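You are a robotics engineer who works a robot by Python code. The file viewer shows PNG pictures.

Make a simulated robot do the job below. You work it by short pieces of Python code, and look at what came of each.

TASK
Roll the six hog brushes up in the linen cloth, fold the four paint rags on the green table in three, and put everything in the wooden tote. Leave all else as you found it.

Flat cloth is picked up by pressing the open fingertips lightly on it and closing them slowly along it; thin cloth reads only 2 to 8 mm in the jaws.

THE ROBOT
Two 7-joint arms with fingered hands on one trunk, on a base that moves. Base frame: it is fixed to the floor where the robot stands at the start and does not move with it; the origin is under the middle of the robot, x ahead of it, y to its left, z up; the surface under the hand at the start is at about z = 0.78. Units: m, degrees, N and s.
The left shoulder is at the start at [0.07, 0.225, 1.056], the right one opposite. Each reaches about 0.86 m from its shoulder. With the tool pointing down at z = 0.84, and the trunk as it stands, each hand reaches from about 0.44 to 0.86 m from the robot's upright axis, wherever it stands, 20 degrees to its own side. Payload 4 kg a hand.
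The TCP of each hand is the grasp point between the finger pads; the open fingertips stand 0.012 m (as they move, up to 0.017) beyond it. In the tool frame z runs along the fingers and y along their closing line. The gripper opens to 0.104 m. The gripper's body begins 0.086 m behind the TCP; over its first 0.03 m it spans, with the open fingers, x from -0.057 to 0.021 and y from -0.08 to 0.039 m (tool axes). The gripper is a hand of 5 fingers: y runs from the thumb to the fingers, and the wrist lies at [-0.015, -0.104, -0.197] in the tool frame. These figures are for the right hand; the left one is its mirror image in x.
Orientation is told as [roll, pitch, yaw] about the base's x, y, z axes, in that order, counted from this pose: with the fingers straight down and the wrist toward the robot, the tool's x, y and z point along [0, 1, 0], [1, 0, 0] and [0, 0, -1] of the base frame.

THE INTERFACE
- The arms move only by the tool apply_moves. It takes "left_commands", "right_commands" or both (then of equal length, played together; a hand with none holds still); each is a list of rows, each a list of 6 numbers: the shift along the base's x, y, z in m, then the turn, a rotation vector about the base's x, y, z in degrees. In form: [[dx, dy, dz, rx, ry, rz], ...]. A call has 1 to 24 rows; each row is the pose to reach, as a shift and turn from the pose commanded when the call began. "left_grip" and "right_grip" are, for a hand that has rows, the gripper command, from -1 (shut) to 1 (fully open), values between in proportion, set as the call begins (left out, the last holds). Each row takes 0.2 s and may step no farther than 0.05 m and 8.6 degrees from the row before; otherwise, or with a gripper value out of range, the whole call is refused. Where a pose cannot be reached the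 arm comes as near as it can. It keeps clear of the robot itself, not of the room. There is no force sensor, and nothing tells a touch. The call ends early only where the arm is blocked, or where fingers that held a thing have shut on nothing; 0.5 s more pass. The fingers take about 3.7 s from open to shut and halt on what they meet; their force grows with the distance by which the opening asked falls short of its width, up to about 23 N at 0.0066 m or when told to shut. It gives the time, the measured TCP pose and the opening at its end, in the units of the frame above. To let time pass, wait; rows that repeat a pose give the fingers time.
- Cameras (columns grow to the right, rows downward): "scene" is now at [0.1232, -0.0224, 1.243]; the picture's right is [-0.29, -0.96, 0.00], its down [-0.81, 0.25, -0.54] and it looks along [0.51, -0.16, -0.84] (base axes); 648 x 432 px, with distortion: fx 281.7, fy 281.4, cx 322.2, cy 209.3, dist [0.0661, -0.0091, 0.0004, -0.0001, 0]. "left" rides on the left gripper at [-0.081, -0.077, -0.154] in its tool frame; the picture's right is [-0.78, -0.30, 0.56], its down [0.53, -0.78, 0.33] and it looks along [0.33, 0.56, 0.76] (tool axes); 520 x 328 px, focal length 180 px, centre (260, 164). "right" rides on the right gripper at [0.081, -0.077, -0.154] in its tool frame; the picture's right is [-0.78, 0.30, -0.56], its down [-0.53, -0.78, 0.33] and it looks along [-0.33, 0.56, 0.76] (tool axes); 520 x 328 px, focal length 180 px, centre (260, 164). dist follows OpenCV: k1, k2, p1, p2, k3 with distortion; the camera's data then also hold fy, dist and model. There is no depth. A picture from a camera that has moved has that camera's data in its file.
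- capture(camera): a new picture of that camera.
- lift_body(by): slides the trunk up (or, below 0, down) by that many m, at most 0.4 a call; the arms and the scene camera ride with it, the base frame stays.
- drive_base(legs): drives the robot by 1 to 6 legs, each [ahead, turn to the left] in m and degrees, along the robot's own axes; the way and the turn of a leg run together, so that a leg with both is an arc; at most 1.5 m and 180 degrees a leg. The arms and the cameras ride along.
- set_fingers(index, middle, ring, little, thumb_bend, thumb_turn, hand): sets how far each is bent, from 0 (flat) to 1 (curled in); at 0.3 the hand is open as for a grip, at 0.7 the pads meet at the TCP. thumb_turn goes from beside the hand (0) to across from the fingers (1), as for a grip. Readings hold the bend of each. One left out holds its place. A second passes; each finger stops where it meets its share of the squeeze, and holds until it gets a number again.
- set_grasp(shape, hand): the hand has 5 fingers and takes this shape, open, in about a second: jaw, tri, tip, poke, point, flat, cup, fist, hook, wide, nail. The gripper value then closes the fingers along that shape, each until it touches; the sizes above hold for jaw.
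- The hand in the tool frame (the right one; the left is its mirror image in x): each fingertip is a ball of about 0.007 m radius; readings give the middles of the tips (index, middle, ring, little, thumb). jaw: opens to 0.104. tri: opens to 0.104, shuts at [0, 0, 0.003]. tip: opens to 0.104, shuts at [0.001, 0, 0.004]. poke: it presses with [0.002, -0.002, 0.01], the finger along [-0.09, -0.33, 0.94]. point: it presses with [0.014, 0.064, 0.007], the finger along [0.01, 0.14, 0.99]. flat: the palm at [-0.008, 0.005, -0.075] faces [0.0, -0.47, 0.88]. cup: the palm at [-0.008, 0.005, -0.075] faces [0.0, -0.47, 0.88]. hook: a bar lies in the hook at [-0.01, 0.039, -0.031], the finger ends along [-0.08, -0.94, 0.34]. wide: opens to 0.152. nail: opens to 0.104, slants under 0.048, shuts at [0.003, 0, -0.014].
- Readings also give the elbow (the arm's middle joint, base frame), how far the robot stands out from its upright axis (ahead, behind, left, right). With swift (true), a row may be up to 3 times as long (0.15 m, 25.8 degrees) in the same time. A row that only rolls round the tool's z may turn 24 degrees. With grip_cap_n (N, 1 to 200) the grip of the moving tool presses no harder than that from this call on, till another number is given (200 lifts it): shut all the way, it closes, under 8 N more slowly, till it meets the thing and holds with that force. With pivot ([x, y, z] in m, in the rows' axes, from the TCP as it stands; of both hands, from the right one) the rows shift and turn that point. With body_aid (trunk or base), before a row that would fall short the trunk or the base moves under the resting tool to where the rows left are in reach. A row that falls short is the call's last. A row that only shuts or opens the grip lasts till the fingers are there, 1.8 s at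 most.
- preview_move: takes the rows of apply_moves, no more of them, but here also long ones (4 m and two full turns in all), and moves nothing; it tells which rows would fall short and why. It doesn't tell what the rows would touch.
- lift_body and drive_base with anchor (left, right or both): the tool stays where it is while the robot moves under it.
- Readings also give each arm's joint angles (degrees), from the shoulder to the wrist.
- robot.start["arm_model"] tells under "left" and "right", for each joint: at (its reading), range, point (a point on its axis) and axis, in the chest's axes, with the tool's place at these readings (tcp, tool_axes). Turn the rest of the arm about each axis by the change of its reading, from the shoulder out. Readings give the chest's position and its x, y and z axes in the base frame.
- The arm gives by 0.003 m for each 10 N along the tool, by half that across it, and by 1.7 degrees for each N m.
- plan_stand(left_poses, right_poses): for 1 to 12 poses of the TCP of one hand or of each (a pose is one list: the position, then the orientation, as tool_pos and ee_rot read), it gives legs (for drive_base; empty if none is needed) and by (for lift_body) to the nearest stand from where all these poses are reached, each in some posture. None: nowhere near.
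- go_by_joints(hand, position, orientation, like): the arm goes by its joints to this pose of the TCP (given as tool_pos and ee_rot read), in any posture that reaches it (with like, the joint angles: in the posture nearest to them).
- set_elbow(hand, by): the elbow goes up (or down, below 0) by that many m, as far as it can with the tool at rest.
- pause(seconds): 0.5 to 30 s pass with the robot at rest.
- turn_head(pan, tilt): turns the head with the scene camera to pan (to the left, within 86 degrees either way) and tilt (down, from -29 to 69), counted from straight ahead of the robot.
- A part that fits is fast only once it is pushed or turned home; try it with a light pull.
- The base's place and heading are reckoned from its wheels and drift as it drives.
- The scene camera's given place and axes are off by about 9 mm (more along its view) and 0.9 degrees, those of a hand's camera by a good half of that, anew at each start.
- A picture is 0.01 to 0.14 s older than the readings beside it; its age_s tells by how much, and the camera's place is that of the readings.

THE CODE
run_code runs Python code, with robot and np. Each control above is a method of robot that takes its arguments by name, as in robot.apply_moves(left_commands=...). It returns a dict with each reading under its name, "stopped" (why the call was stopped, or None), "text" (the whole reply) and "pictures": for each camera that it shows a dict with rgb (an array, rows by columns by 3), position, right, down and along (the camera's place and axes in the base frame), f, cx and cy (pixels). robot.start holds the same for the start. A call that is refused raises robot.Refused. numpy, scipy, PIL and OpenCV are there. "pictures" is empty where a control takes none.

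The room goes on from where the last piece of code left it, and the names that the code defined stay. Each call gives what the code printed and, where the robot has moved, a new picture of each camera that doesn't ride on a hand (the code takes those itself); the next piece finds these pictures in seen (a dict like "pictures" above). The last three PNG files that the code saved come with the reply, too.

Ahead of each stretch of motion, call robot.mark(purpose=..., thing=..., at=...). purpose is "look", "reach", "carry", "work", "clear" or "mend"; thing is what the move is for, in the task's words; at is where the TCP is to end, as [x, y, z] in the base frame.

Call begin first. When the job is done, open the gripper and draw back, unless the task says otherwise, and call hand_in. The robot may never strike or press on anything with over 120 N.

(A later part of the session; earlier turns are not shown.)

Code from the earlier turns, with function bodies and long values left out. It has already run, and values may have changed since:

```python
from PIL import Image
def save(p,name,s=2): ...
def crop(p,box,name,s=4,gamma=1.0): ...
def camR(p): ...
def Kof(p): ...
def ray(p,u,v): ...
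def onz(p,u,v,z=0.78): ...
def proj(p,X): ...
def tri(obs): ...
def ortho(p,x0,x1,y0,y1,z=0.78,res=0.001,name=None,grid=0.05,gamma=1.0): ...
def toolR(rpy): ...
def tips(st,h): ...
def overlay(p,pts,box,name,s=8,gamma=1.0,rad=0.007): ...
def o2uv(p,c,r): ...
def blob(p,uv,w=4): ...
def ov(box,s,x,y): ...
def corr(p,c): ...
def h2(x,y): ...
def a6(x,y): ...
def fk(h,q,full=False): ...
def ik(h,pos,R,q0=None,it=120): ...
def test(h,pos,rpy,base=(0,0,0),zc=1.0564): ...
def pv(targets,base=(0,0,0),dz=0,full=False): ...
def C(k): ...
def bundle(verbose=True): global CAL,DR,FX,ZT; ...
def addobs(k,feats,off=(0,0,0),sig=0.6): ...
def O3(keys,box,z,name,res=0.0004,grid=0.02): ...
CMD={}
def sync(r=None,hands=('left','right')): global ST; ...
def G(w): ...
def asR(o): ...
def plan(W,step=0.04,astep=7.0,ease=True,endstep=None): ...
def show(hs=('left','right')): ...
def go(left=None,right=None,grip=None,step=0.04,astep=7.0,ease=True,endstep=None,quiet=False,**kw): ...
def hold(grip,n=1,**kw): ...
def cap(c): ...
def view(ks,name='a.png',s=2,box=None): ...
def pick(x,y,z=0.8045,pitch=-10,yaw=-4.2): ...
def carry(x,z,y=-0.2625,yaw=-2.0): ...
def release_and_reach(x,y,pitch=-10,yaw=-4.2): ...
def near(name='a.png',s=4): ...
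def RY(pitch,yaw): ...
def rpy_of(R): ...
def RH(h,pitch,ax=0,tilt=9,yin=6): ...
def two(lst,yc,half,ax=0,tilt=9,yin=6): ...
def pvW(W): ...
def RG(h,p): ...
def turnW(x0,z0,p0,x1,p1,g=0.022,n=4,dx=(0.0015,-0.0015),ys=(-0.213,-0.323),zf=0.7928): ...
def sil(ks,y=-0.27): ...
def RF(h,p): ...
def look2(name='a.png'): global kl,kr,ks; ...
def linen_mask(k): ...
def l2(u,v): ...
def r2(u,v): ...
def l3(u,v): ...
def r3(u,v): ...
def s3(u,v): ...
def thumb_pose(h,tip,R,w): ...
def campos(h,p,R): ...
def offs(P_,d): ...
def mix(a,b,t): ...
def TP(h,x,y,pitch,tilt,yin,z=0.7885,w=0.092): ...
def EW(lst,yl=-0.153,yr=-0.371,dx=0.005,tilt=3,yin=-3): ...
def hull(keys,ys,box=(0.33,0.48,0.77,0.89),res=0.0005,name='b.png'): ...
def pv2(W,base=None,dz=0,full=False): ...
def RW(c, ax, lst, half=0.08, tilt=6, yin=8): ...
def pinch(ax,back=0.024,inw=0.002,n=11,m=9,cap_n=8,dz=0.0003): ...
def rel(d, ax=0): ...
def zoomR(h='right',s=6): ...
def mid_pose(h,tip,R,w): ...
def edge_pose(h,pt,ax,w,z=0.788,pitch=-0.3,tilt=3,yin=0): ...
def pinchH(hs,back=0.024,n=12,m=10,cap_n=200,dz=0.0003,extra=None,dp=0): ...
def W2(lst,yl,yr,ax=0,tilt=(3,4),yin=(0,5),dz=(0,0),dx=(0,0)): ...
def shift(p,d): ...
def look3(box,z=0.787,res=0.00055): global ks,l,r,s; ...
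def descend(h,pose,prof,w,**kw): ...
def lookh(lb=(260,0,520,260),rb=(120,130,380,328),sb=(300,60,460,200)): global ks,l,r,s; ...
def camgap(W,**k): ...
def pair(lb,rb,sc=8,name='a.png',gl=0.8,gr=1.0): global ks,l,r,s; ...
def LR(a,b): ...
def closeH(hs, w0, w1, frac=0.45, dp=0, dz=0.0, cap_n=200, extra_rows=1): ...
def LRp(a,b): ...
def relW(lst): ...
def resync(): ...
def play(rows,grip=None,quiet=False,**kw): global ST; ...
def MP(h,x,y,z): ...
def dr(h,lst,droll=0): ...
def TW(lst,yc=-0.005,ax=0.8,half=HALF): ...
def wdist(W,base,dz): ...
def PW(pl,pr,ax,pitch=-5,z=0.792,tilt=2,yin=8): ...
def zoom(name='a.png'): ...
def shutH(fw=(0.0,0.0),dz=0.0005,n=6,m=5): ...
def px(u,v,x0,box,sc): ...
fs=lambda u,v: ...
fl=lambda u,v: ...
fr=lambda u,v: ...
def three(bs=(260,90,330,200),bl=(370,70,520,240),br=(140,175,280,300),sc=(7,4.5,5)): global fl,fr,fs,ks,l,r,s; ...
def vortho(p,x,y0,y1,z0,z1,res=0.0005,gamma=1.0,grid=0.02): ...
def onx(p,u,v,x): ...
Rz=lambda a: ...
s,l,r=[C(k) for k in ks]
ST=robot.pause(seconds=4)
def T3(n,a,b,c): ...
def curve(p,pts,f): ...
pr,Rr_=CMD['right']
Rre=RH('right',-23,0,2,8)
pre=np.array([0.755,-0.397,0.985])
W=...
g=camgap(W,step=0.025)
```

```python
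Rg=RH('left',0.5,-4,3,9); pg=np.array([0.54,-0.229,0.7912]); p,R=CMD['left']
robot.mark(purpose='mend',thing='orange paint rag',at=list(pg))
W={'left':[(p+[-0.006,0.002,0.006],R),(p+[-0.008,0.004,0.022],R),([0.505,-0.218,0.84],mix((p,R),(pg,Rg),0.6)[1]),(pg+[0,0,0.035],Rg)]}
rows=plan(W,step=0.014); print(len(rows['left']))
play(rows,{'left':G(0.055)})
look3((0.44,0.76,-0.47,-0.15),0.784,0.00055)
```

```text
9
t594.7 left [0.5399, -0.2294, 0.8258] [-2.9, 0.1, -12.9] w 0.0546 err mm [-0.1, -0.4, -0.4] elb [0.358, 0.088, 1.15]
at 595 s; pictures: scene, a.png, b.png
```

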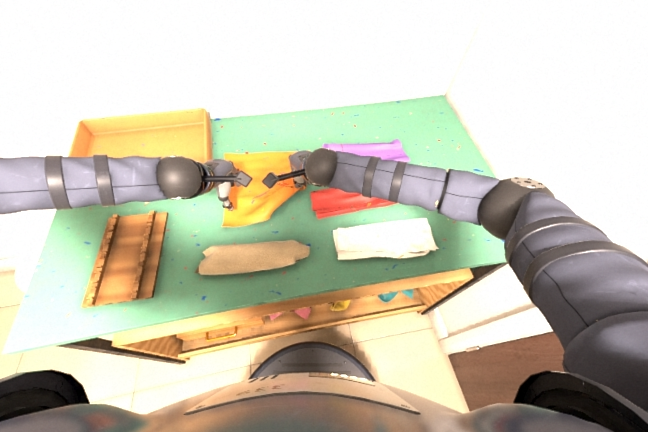

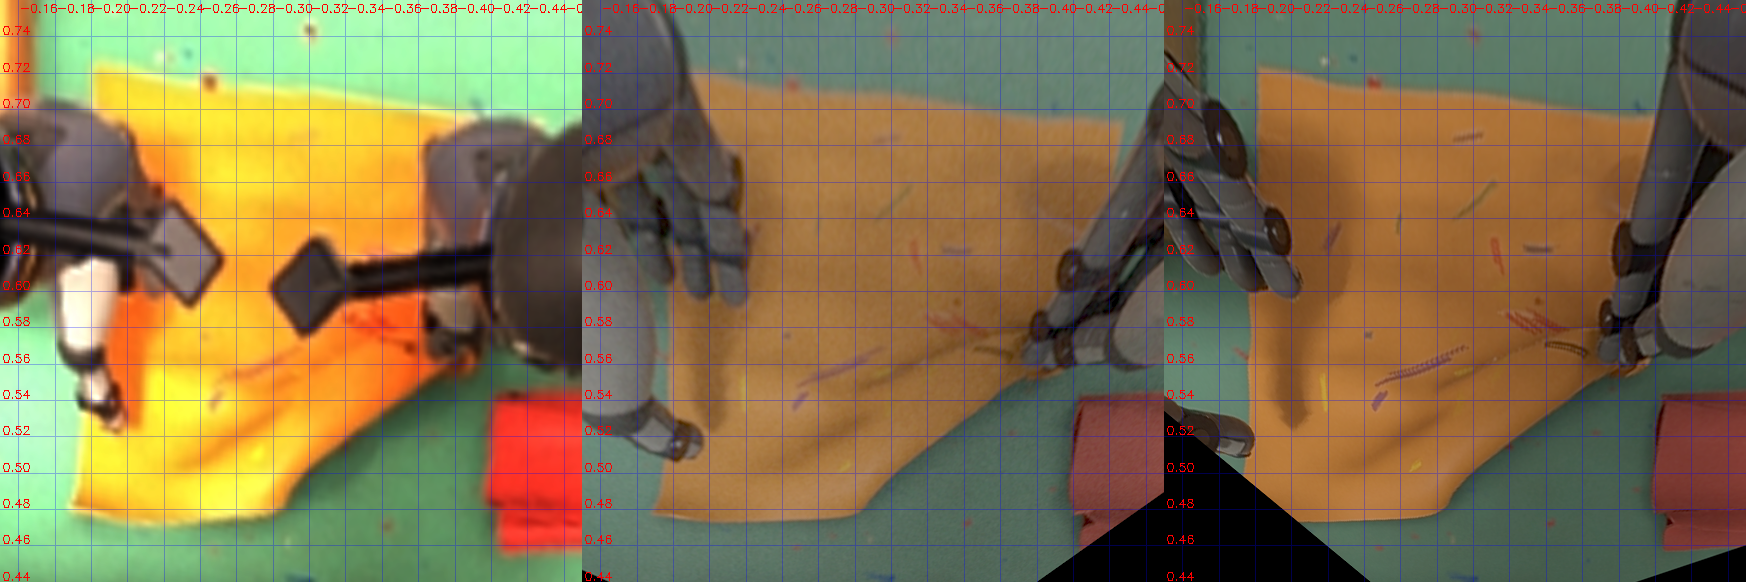

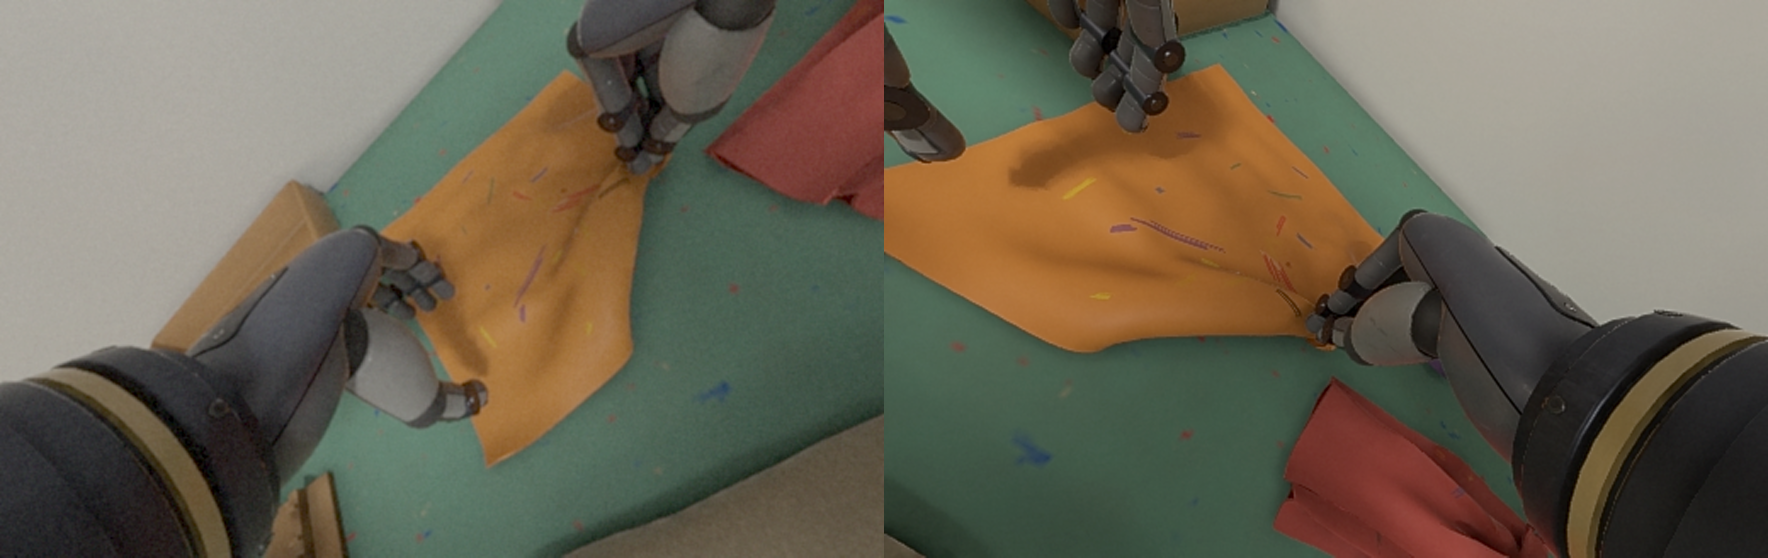

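```python
pg=np.array([0.541,-0.229,0.7912])
robot.mark(purpose='mend',thing='orange paint rag',at=list(pg))
go(left=[(pg,Rg)],step=0.02,endstep=0.005)
closeH(['left'],0.055,0.026,extra_rows=0)
look3((0.44,0.76,-0.47,-0.15),0.784,0.00055); zoom('b.png')
```

```text
t595.9 left [0.5416, -0.2292, 0.7926] [-2.9, -0.1, -12.9] w 0.0547 err mm [0.6, -0.2, 1.4] elb [0.359, 0.08, 1.131]
t597.3 left [0.5285, -0.2265, 0.7915] [-2.9, 0.0, -12.9] w 0.0181 err mm [0.2, -0.4, 0.3] elb [0.354, 0.086, 1.129]
at 598 s; pictures: scene, a.png, b.png
```

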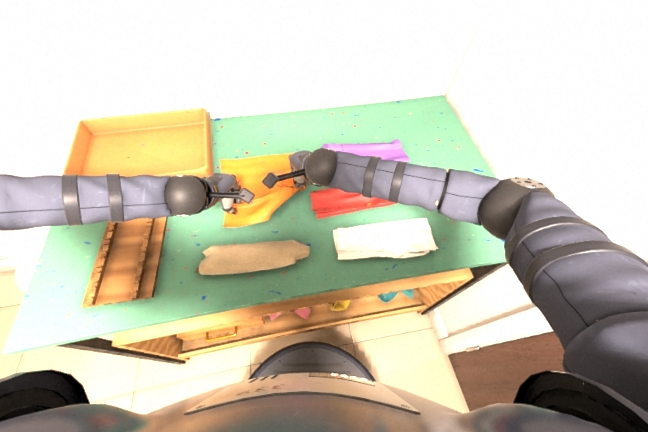

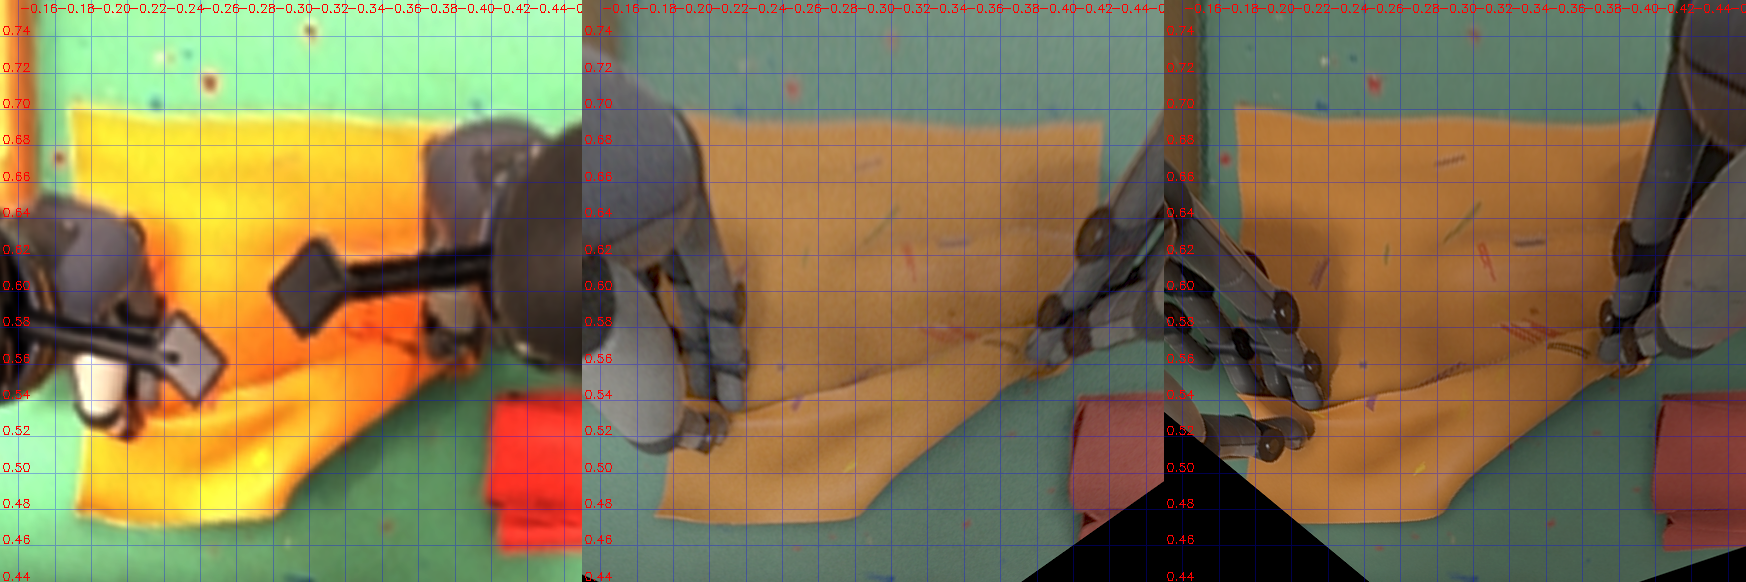

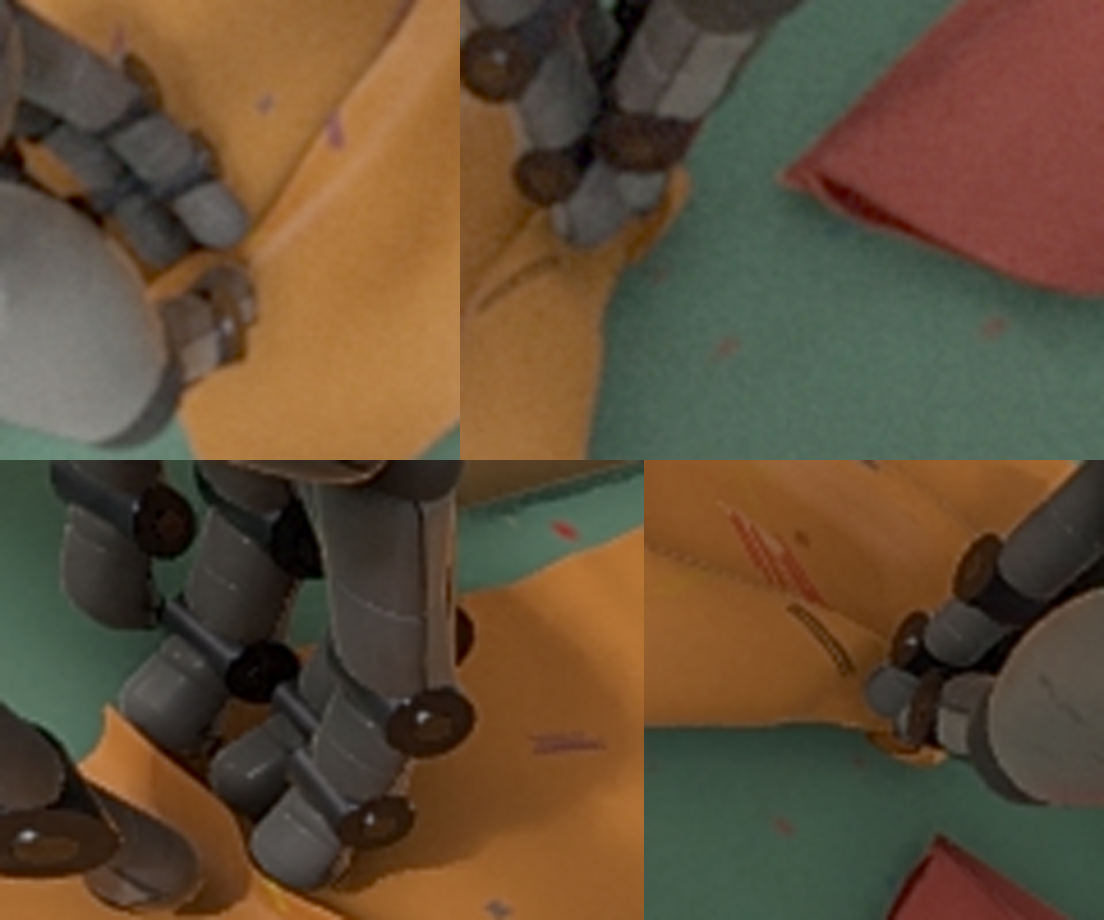

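```python
play({'left':np.zeros((4,6))},{'left':-1},grip_cap_n=200)
print(ST['left_fingertips'])
pl=CMD['left'][0]; pr=CMD['right'][0]
W={'left':[(pl+[0.008,0,0.018],Rg),([0.556,-0.228,0.85],RH('left',-5,-2,3,9))],'right':[(pr+[0.0,0,0.01],CMD['right'][1]),([0.562,-0.394,0.85],RH('right',-5,-2,3,9))]}
print(camgap(W,step=0.012))
robot.mark(purpose='mend',thing='orange paint rag',at=list(W['left'][-1][0]))
go(**W,step=0.012)
look3((0.44,0.76,-0.47,-0.15),0.784,0.00055)
```

```text
t600.4 left [0.5286, -0.227, 0.7925] [-2.9, 0.0, -12.9] w 0.0 err mm [0.3, -0.9, 1.3] elb [0.354, 0.086, 1.13]
[[-0.0076, -0.0023, 0.0029], [0.0117, 0.0114, 0.0031], [0.0274, 0.0016, -0.0004], [0.0434, 0.0028, -0.0125], [0.0029, 0.0076, -0.002]]
[[0.056 0.055 0.053 0.052 0.05  0.049 0.048]
 [0.172 0.171 0.17  0.169 0.168 0.167 0.166]]
t602.3 left [0.556, -0.2282, 0.8502] [-1.9, -5.2, -11.0] w 0.0 err mm [0.0, -0.2, 0.2] elb [0.355, 0.092, 1.152]
t602.3 right [0.5615, -0.3942, 0.8501] [2.0, -5.2, 7.2] w 0.0 err mm [-0.5, -0.2, 0.1] elb [0.272, -0.689, 1.065]
at 602 s; pictures: scene, a.png, b.png
```

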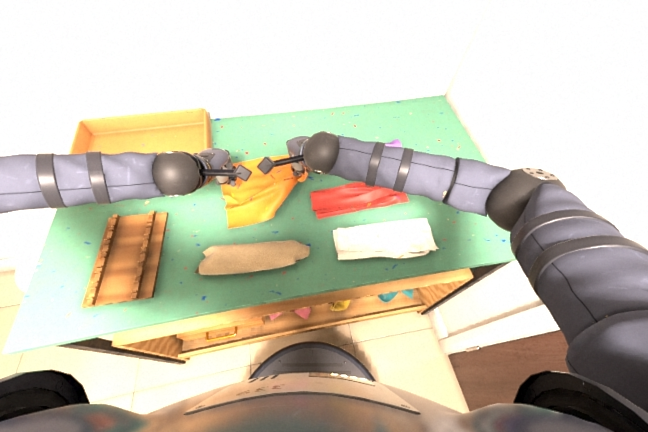

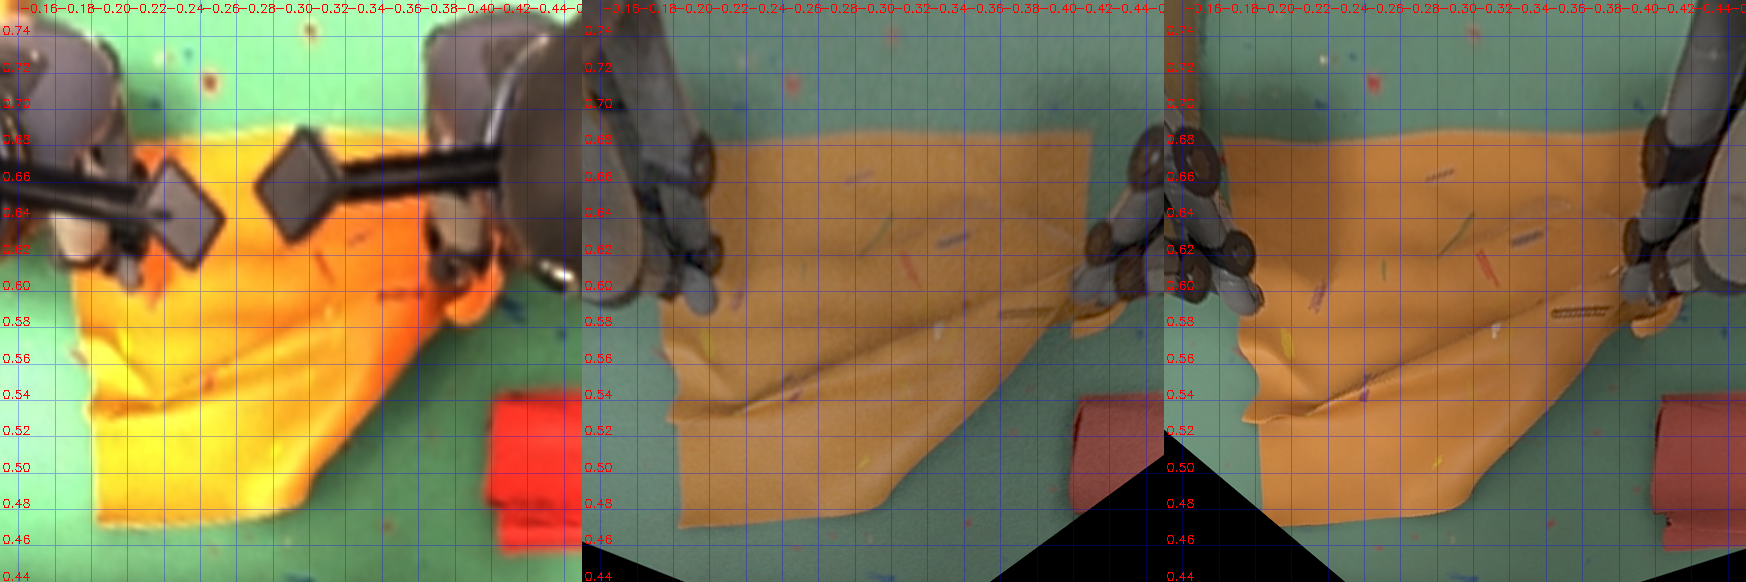

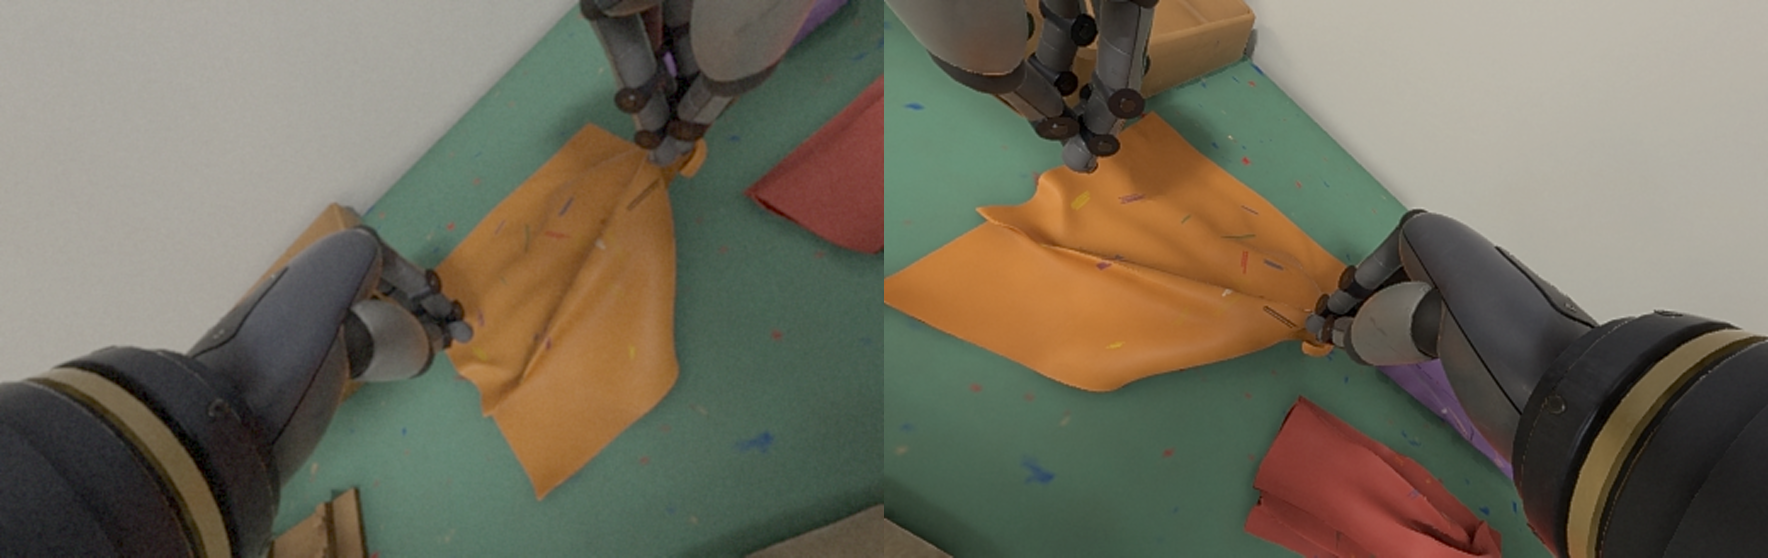

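```python
three((210,170,290,240),(250,170,370,290),(30,80,170,190),(7,5.4,4.8))
ims=[ortho(c,0.46,0.62,-0.32,-0.17,z=0.79,res=0.00028,grid=0.02,gamma=g) for c,g in ((s,2.2),(l,0.6),(r,0.8))]
Image.fromarray(np.hstack(ims)).save('b.png')
```

```text
at 602 s; pictures: a.png, b.png
```

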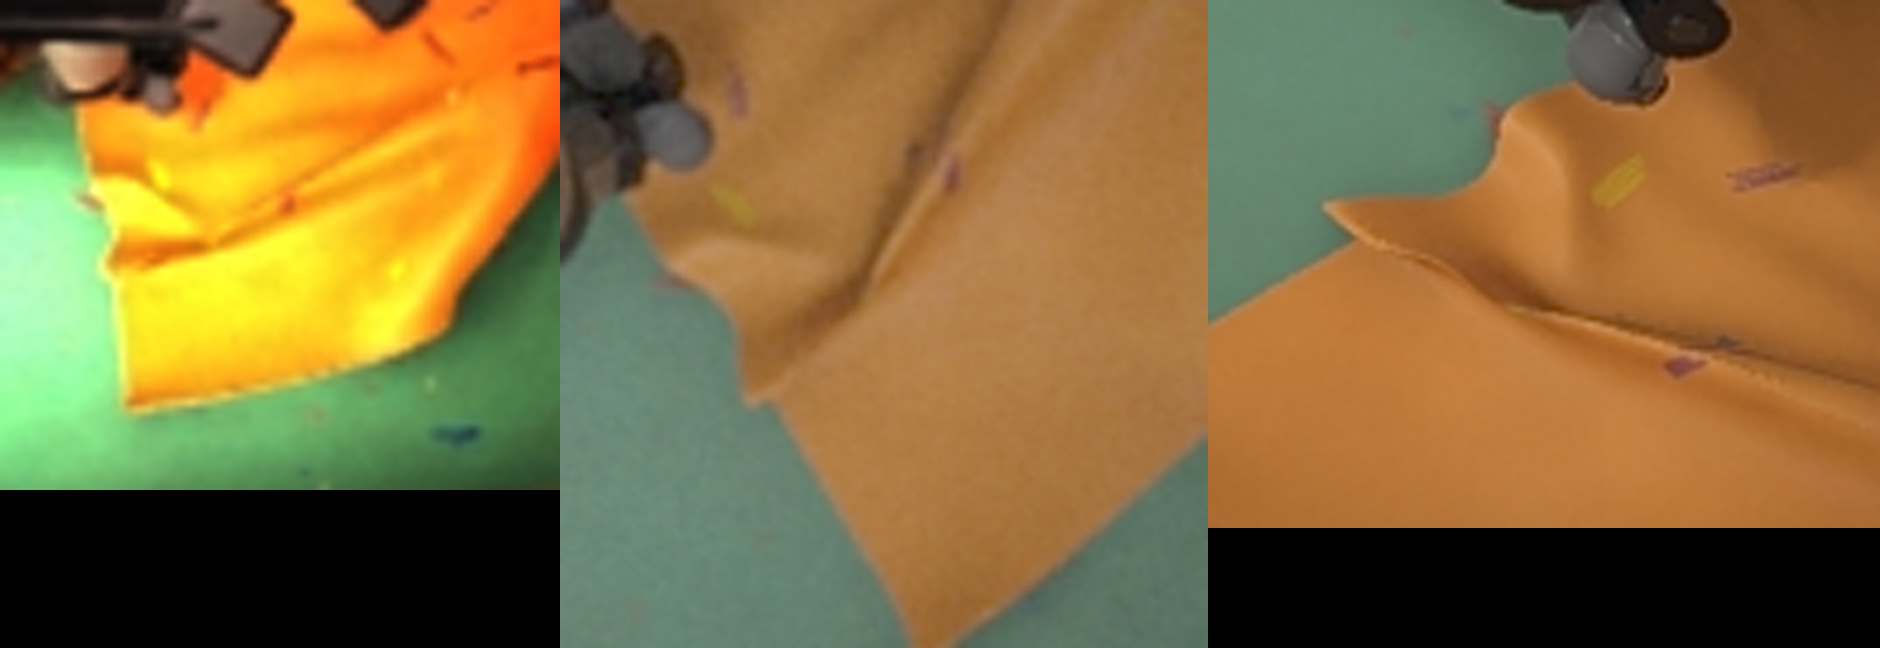

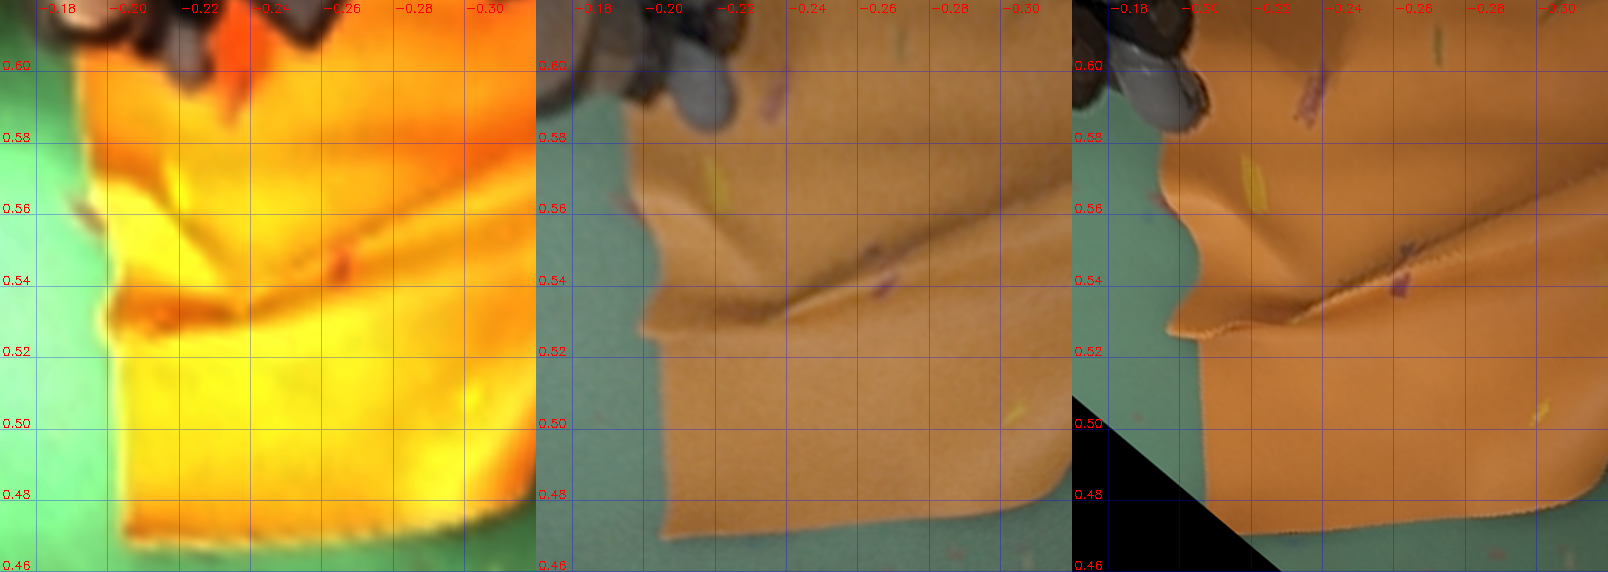

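```python
Rg=RH('left',0,0,1,6); pg=np.array([0.534,-0.232,0.7903])
W={'left':[(pg+[0.002,0,0.022],Rg),(pg,Rg)],'right':[CMD['right']]*2}
print(camgap(W,step=0.012).min(1))
robot.mark(purpose='mend',thing='orange paint rag',at=list(pg))
go(left=W['left'],grip={'left':G(0.036)},step=0.011,endstep=0.005)
print(ST['left_fingertips'])
closeH(['left'],0.036,0.018,frac=0.0,extra_rows=0)
print(ST['left_fingertips'])
look3((0.44,0.76,-0.47,-0.15),0.784,0.00055)
Image.fromarray(np.hstack([overlay(l,[],(220,140,320,240),None,7,0.6),overlay(r,[],(0,40,140,160),None,700/120,0.75)])).save('b.png')
```

```text
[0.038 0.165]
t604.3 left [0.5345, -0.2324, 0.793] [-1.0, -0.3, -6.0] w 0.0362 err mm [0.5, -0.4, 2.7] elb [0.365, 0.069, 1.124]
[[-0.0074, 0.0253, 0.0039], [0.0116, 0.0252, 0.0041], [0.0282, 0.026, -0.0004], [0.0423, 0.0271, -0.0115], [0.0011, -0.0263, 0.0023]]
t606.0 left [0.5351, -0.2323, 0.7917] [-1.0, -0.3, -5.9] w 0.0118 err mm [1.1, -0.3, 1.4] elb [0.365, 0.069, 1.123]
[[-0.006, 0.0091, 0.0034], [0.0103, 0.0127, 0.0032], [0.0276, 0.0076, -0.0008], [0.0423, 0.0107, -0.0119], [-0.0001, -0.0061, 0.002]]
at 606 s; pictures: scene, a.png, b.png
```

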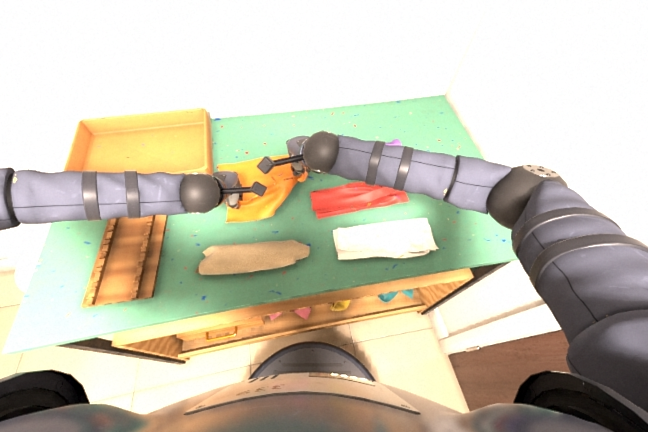

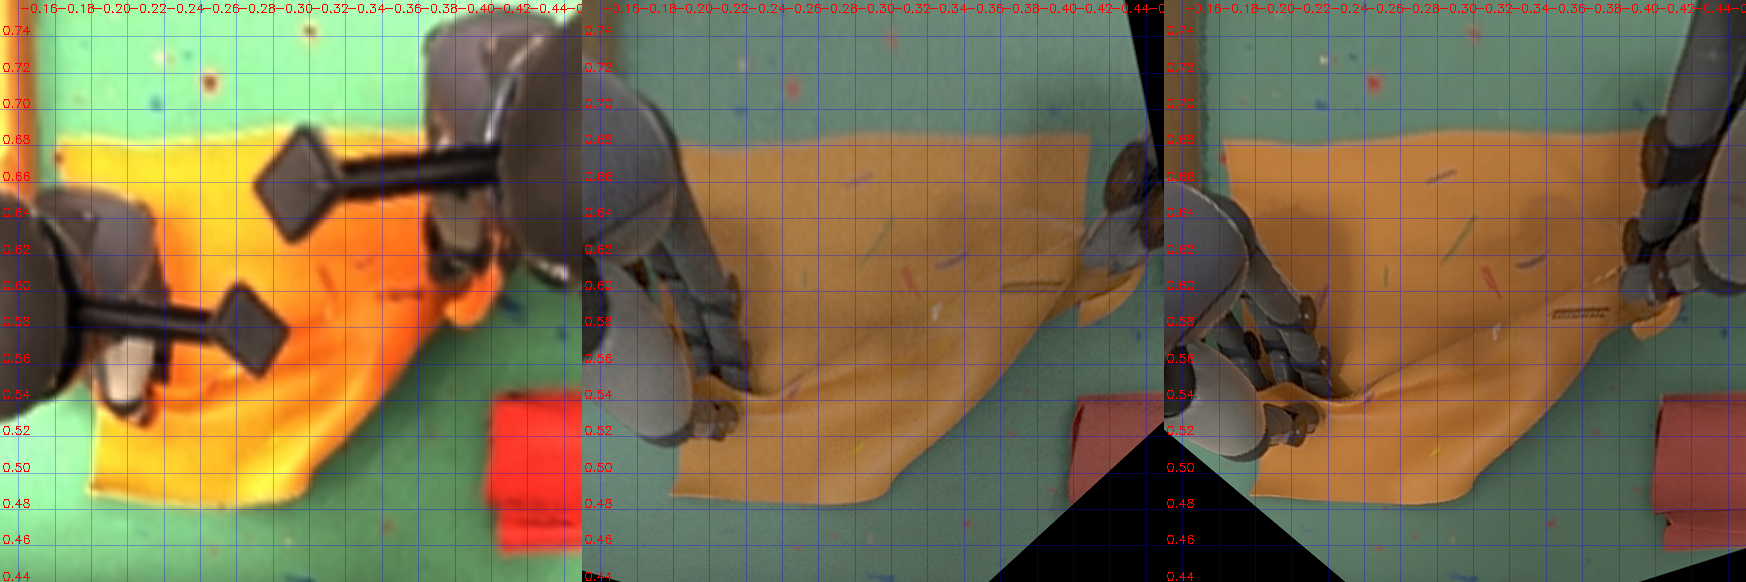

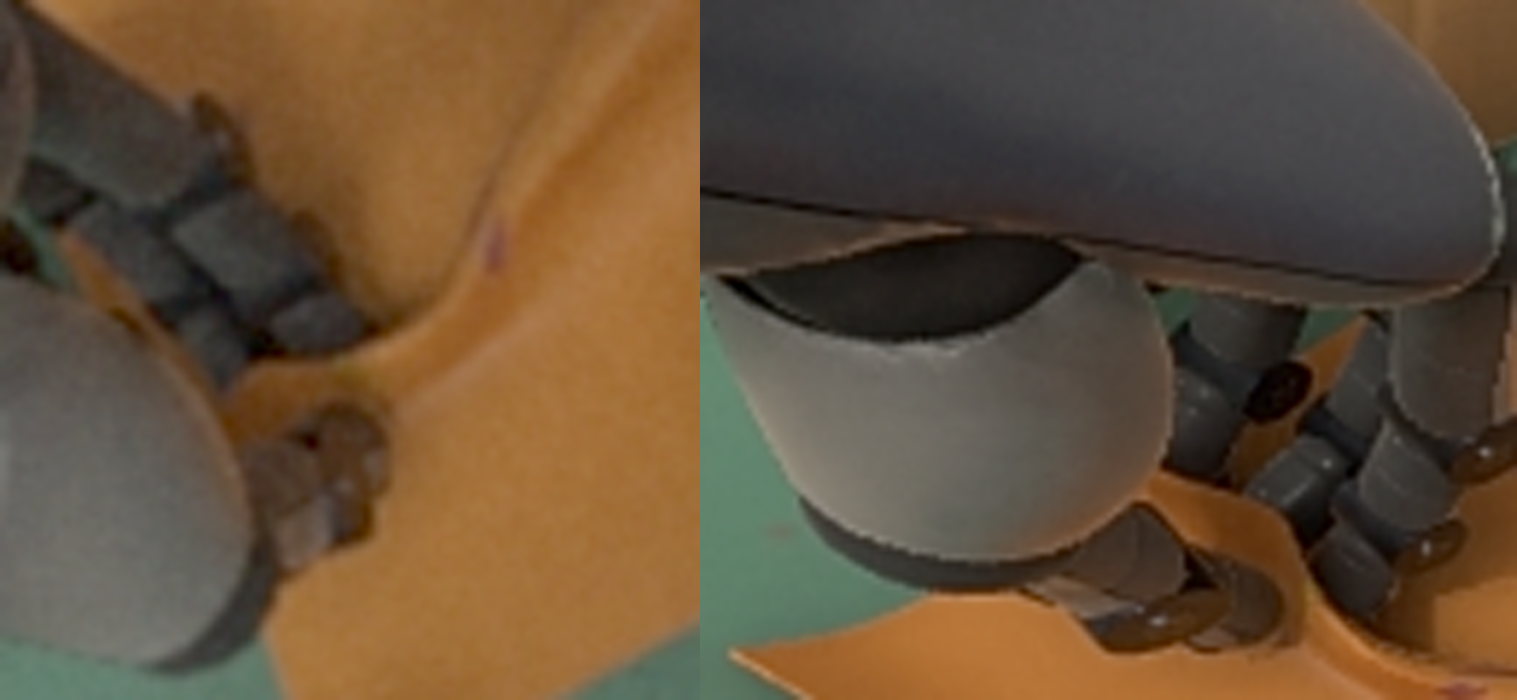

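```python
t=np.array([0.6,1,1,1])[:,None]
play({'left':np.c_[t*[0,0,0.002],np.zeros((4,3))]},{'left':-1},grip_cap_n=200)
print(ST['left_fingertips'])
pl=CMD['left'][0]
W={'left':[(pl+[0.005,0,0.016],RH('left',0,0,1.5,8)),([0.556,-0.229,0.85],RH('left',-5,-2,3,9))]}
print(camgap({**W,'right':[CMD['right']]*2},step=0.012))
robot.mark(purpose='mend',thing='orange paint rag',at=list(W['left'][-1][0]))
go(**W,step=0.012)
print(ST['left_fingertips'],ST['right_fingertips'])
look3((0.44,0.76,-0.47,-0.15),0.784,0.00055)
```

```text
t607.4 left [0.5343, -0.2313, 0.7922] [-1.0, -0.2, -5.9] w 0.0046 err mm [0.3, 0.7, -0.1] elb [0.364, 0.069, 1.124]
[[-0.0082, 0.0076, 0.0037], [0.0106, 0.0079, 0.0016], [0.0274, 0.0036, 0.0002], [0.0422, 0.0064, -0.0113], [-0.0006, -0.0028, 0.0014]]
[[0.056 0.049 0.044 0.043 0.044 0.045 0.047]
 [0.172 0.169 0.166 0.165 0.164 0.165 0.165]]
t609.3 left [0.5564, -0.2293, 0.85] [-2.0, -5.4, -10.9] w 0.0002 err mm [0.4, -0.3, 0.0] elb [0.356, 0.091, 1.151]
[[-0.0059, 0.0095, 0.0054], [0.0125, 0.0072, 0.003], [0.0283, 0.002, -0.0005], [0.0428, 0.0038, -0.0119], [0.002, 0.0004, -0.0008]] [[0.0065, 0.0006, 0.0029], [-0.0139, 0.0026, 0.0059], [-0.0278, -0.0014, 0.0004], [-0.0436, 0.0018, -0.0119], [-0.0024, -0.0013, 0.0018]]
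at 609 s; pictures: scene, a.png, b.png
```

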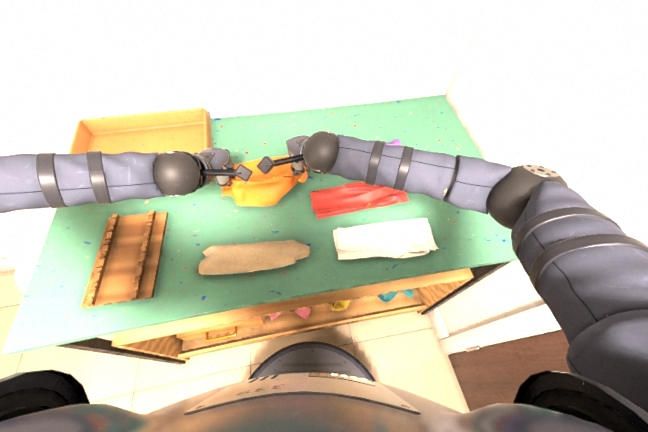

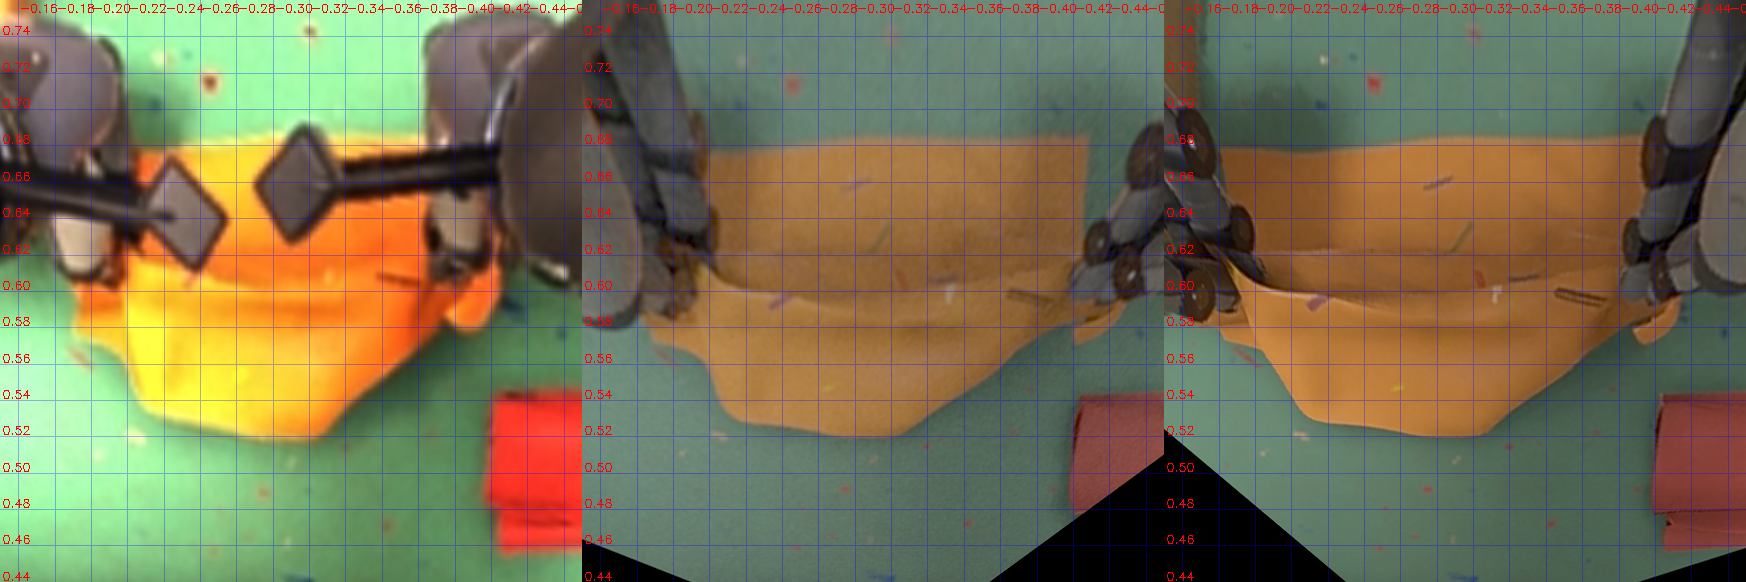

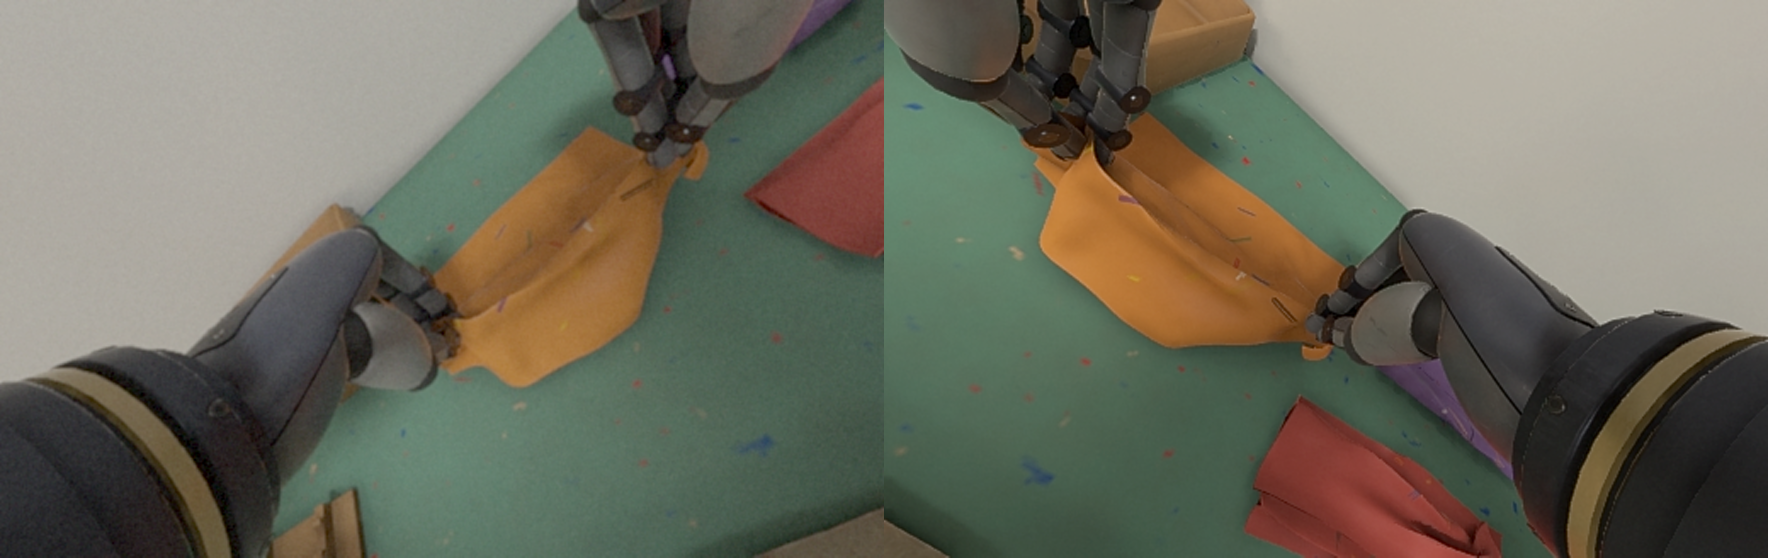

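```python
def HW(lst,yc,ax=0,half=0.085,tilt=2.5,yin=8):
    # lst of (x,z,pitch) of the middle between the hands
    a=np.radians(ax); v=np.array([-np.sin(a),np.cos(a),0])
    return {h:[(np.array([e[0],e[3] if len(e)>3 else yc,e[1]])+s_*half*v,RH(h,e[2],ax,tilt,yin)) for e in lst] for h,s_ in (('left',1),('right',-1))}
W=HW([(0.585,0.91,-10),(0.615,1.02,-20)],-0.311,-1)
print(pv2(W),camgap(W,step=0.02).min(1))
robot.mark(purpose='carry',thing='orange paint rag',at=list(W['left'][-1][0]))
go(**W,step=0.02)
three((190,60,340,200),(220,70,520,300),(0,70,300,300),(4,2.15,2.15))
```

```text
every row is in reach [0.044 0.166]
t612.0 left [0.6167, -0.226, 1.02] [0.3, -20.2, -9.4] w 0.0002 err mm [0.2, 0.0, 0.0] elb [0.352, 0.105, 1.212]
t612.0 right [0.6136, -0.3961, 1.0207] [-0.7, -20.1, 7.5] w 0.0 err mm [0.1, -0.1, 0.7] elb [0.296, -0.698, 1.135]
at 612 s; pictures: scene, a.png
```

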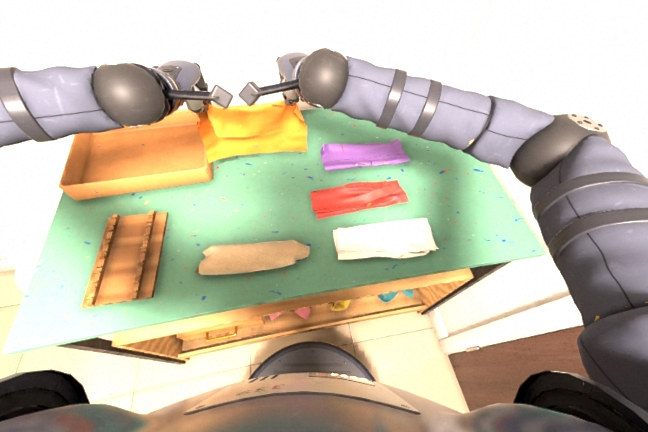

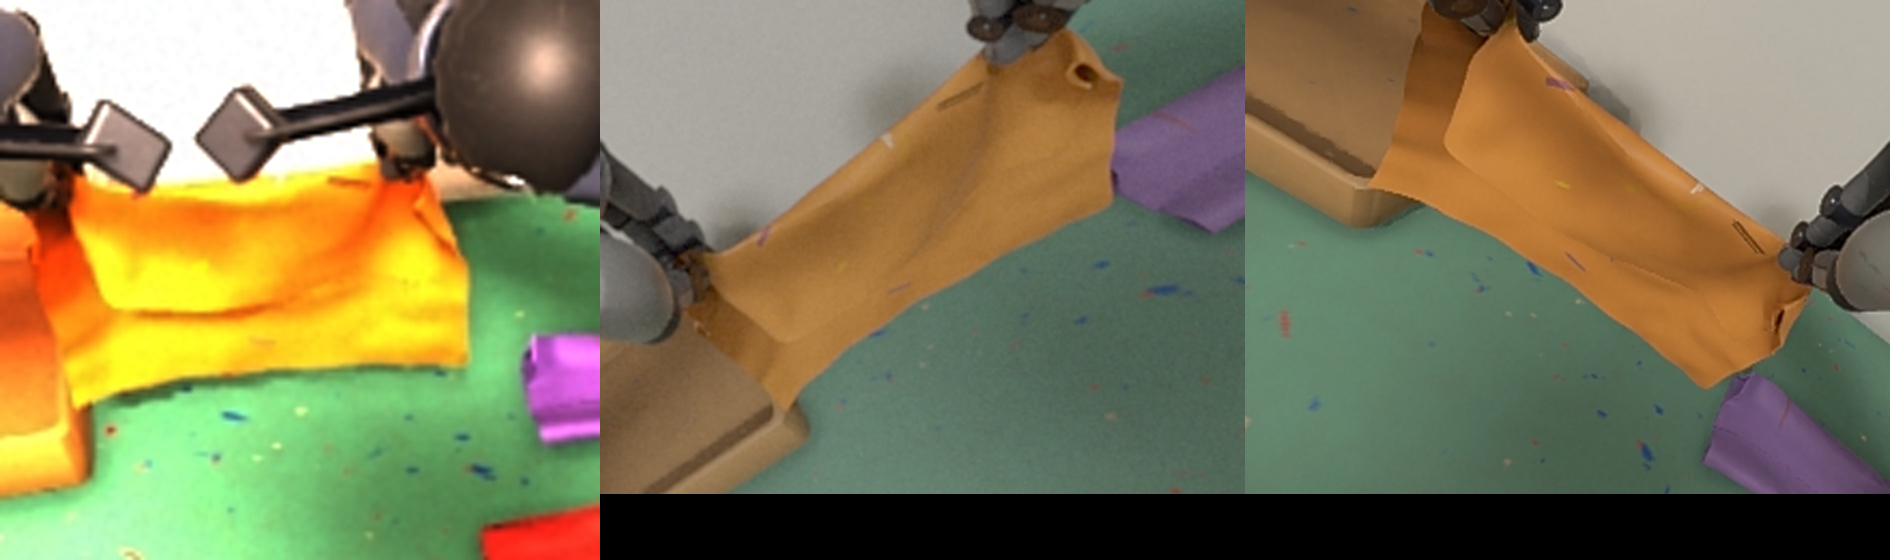

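```python
three((190,80,320,180),(230,70,500,280),(30,70,290,280),(4.6,2.4,2.4))
Image.fromarray(np.hstack([vortho(c,0.615,-0.46,-0.16,0.83,1.05,0.0005,g) for c,g in ((s,2.4),(l,0.6),(r,0.8))])).save('b.png')
```

```text
at 613 s; pictures: a.png, b.png
```

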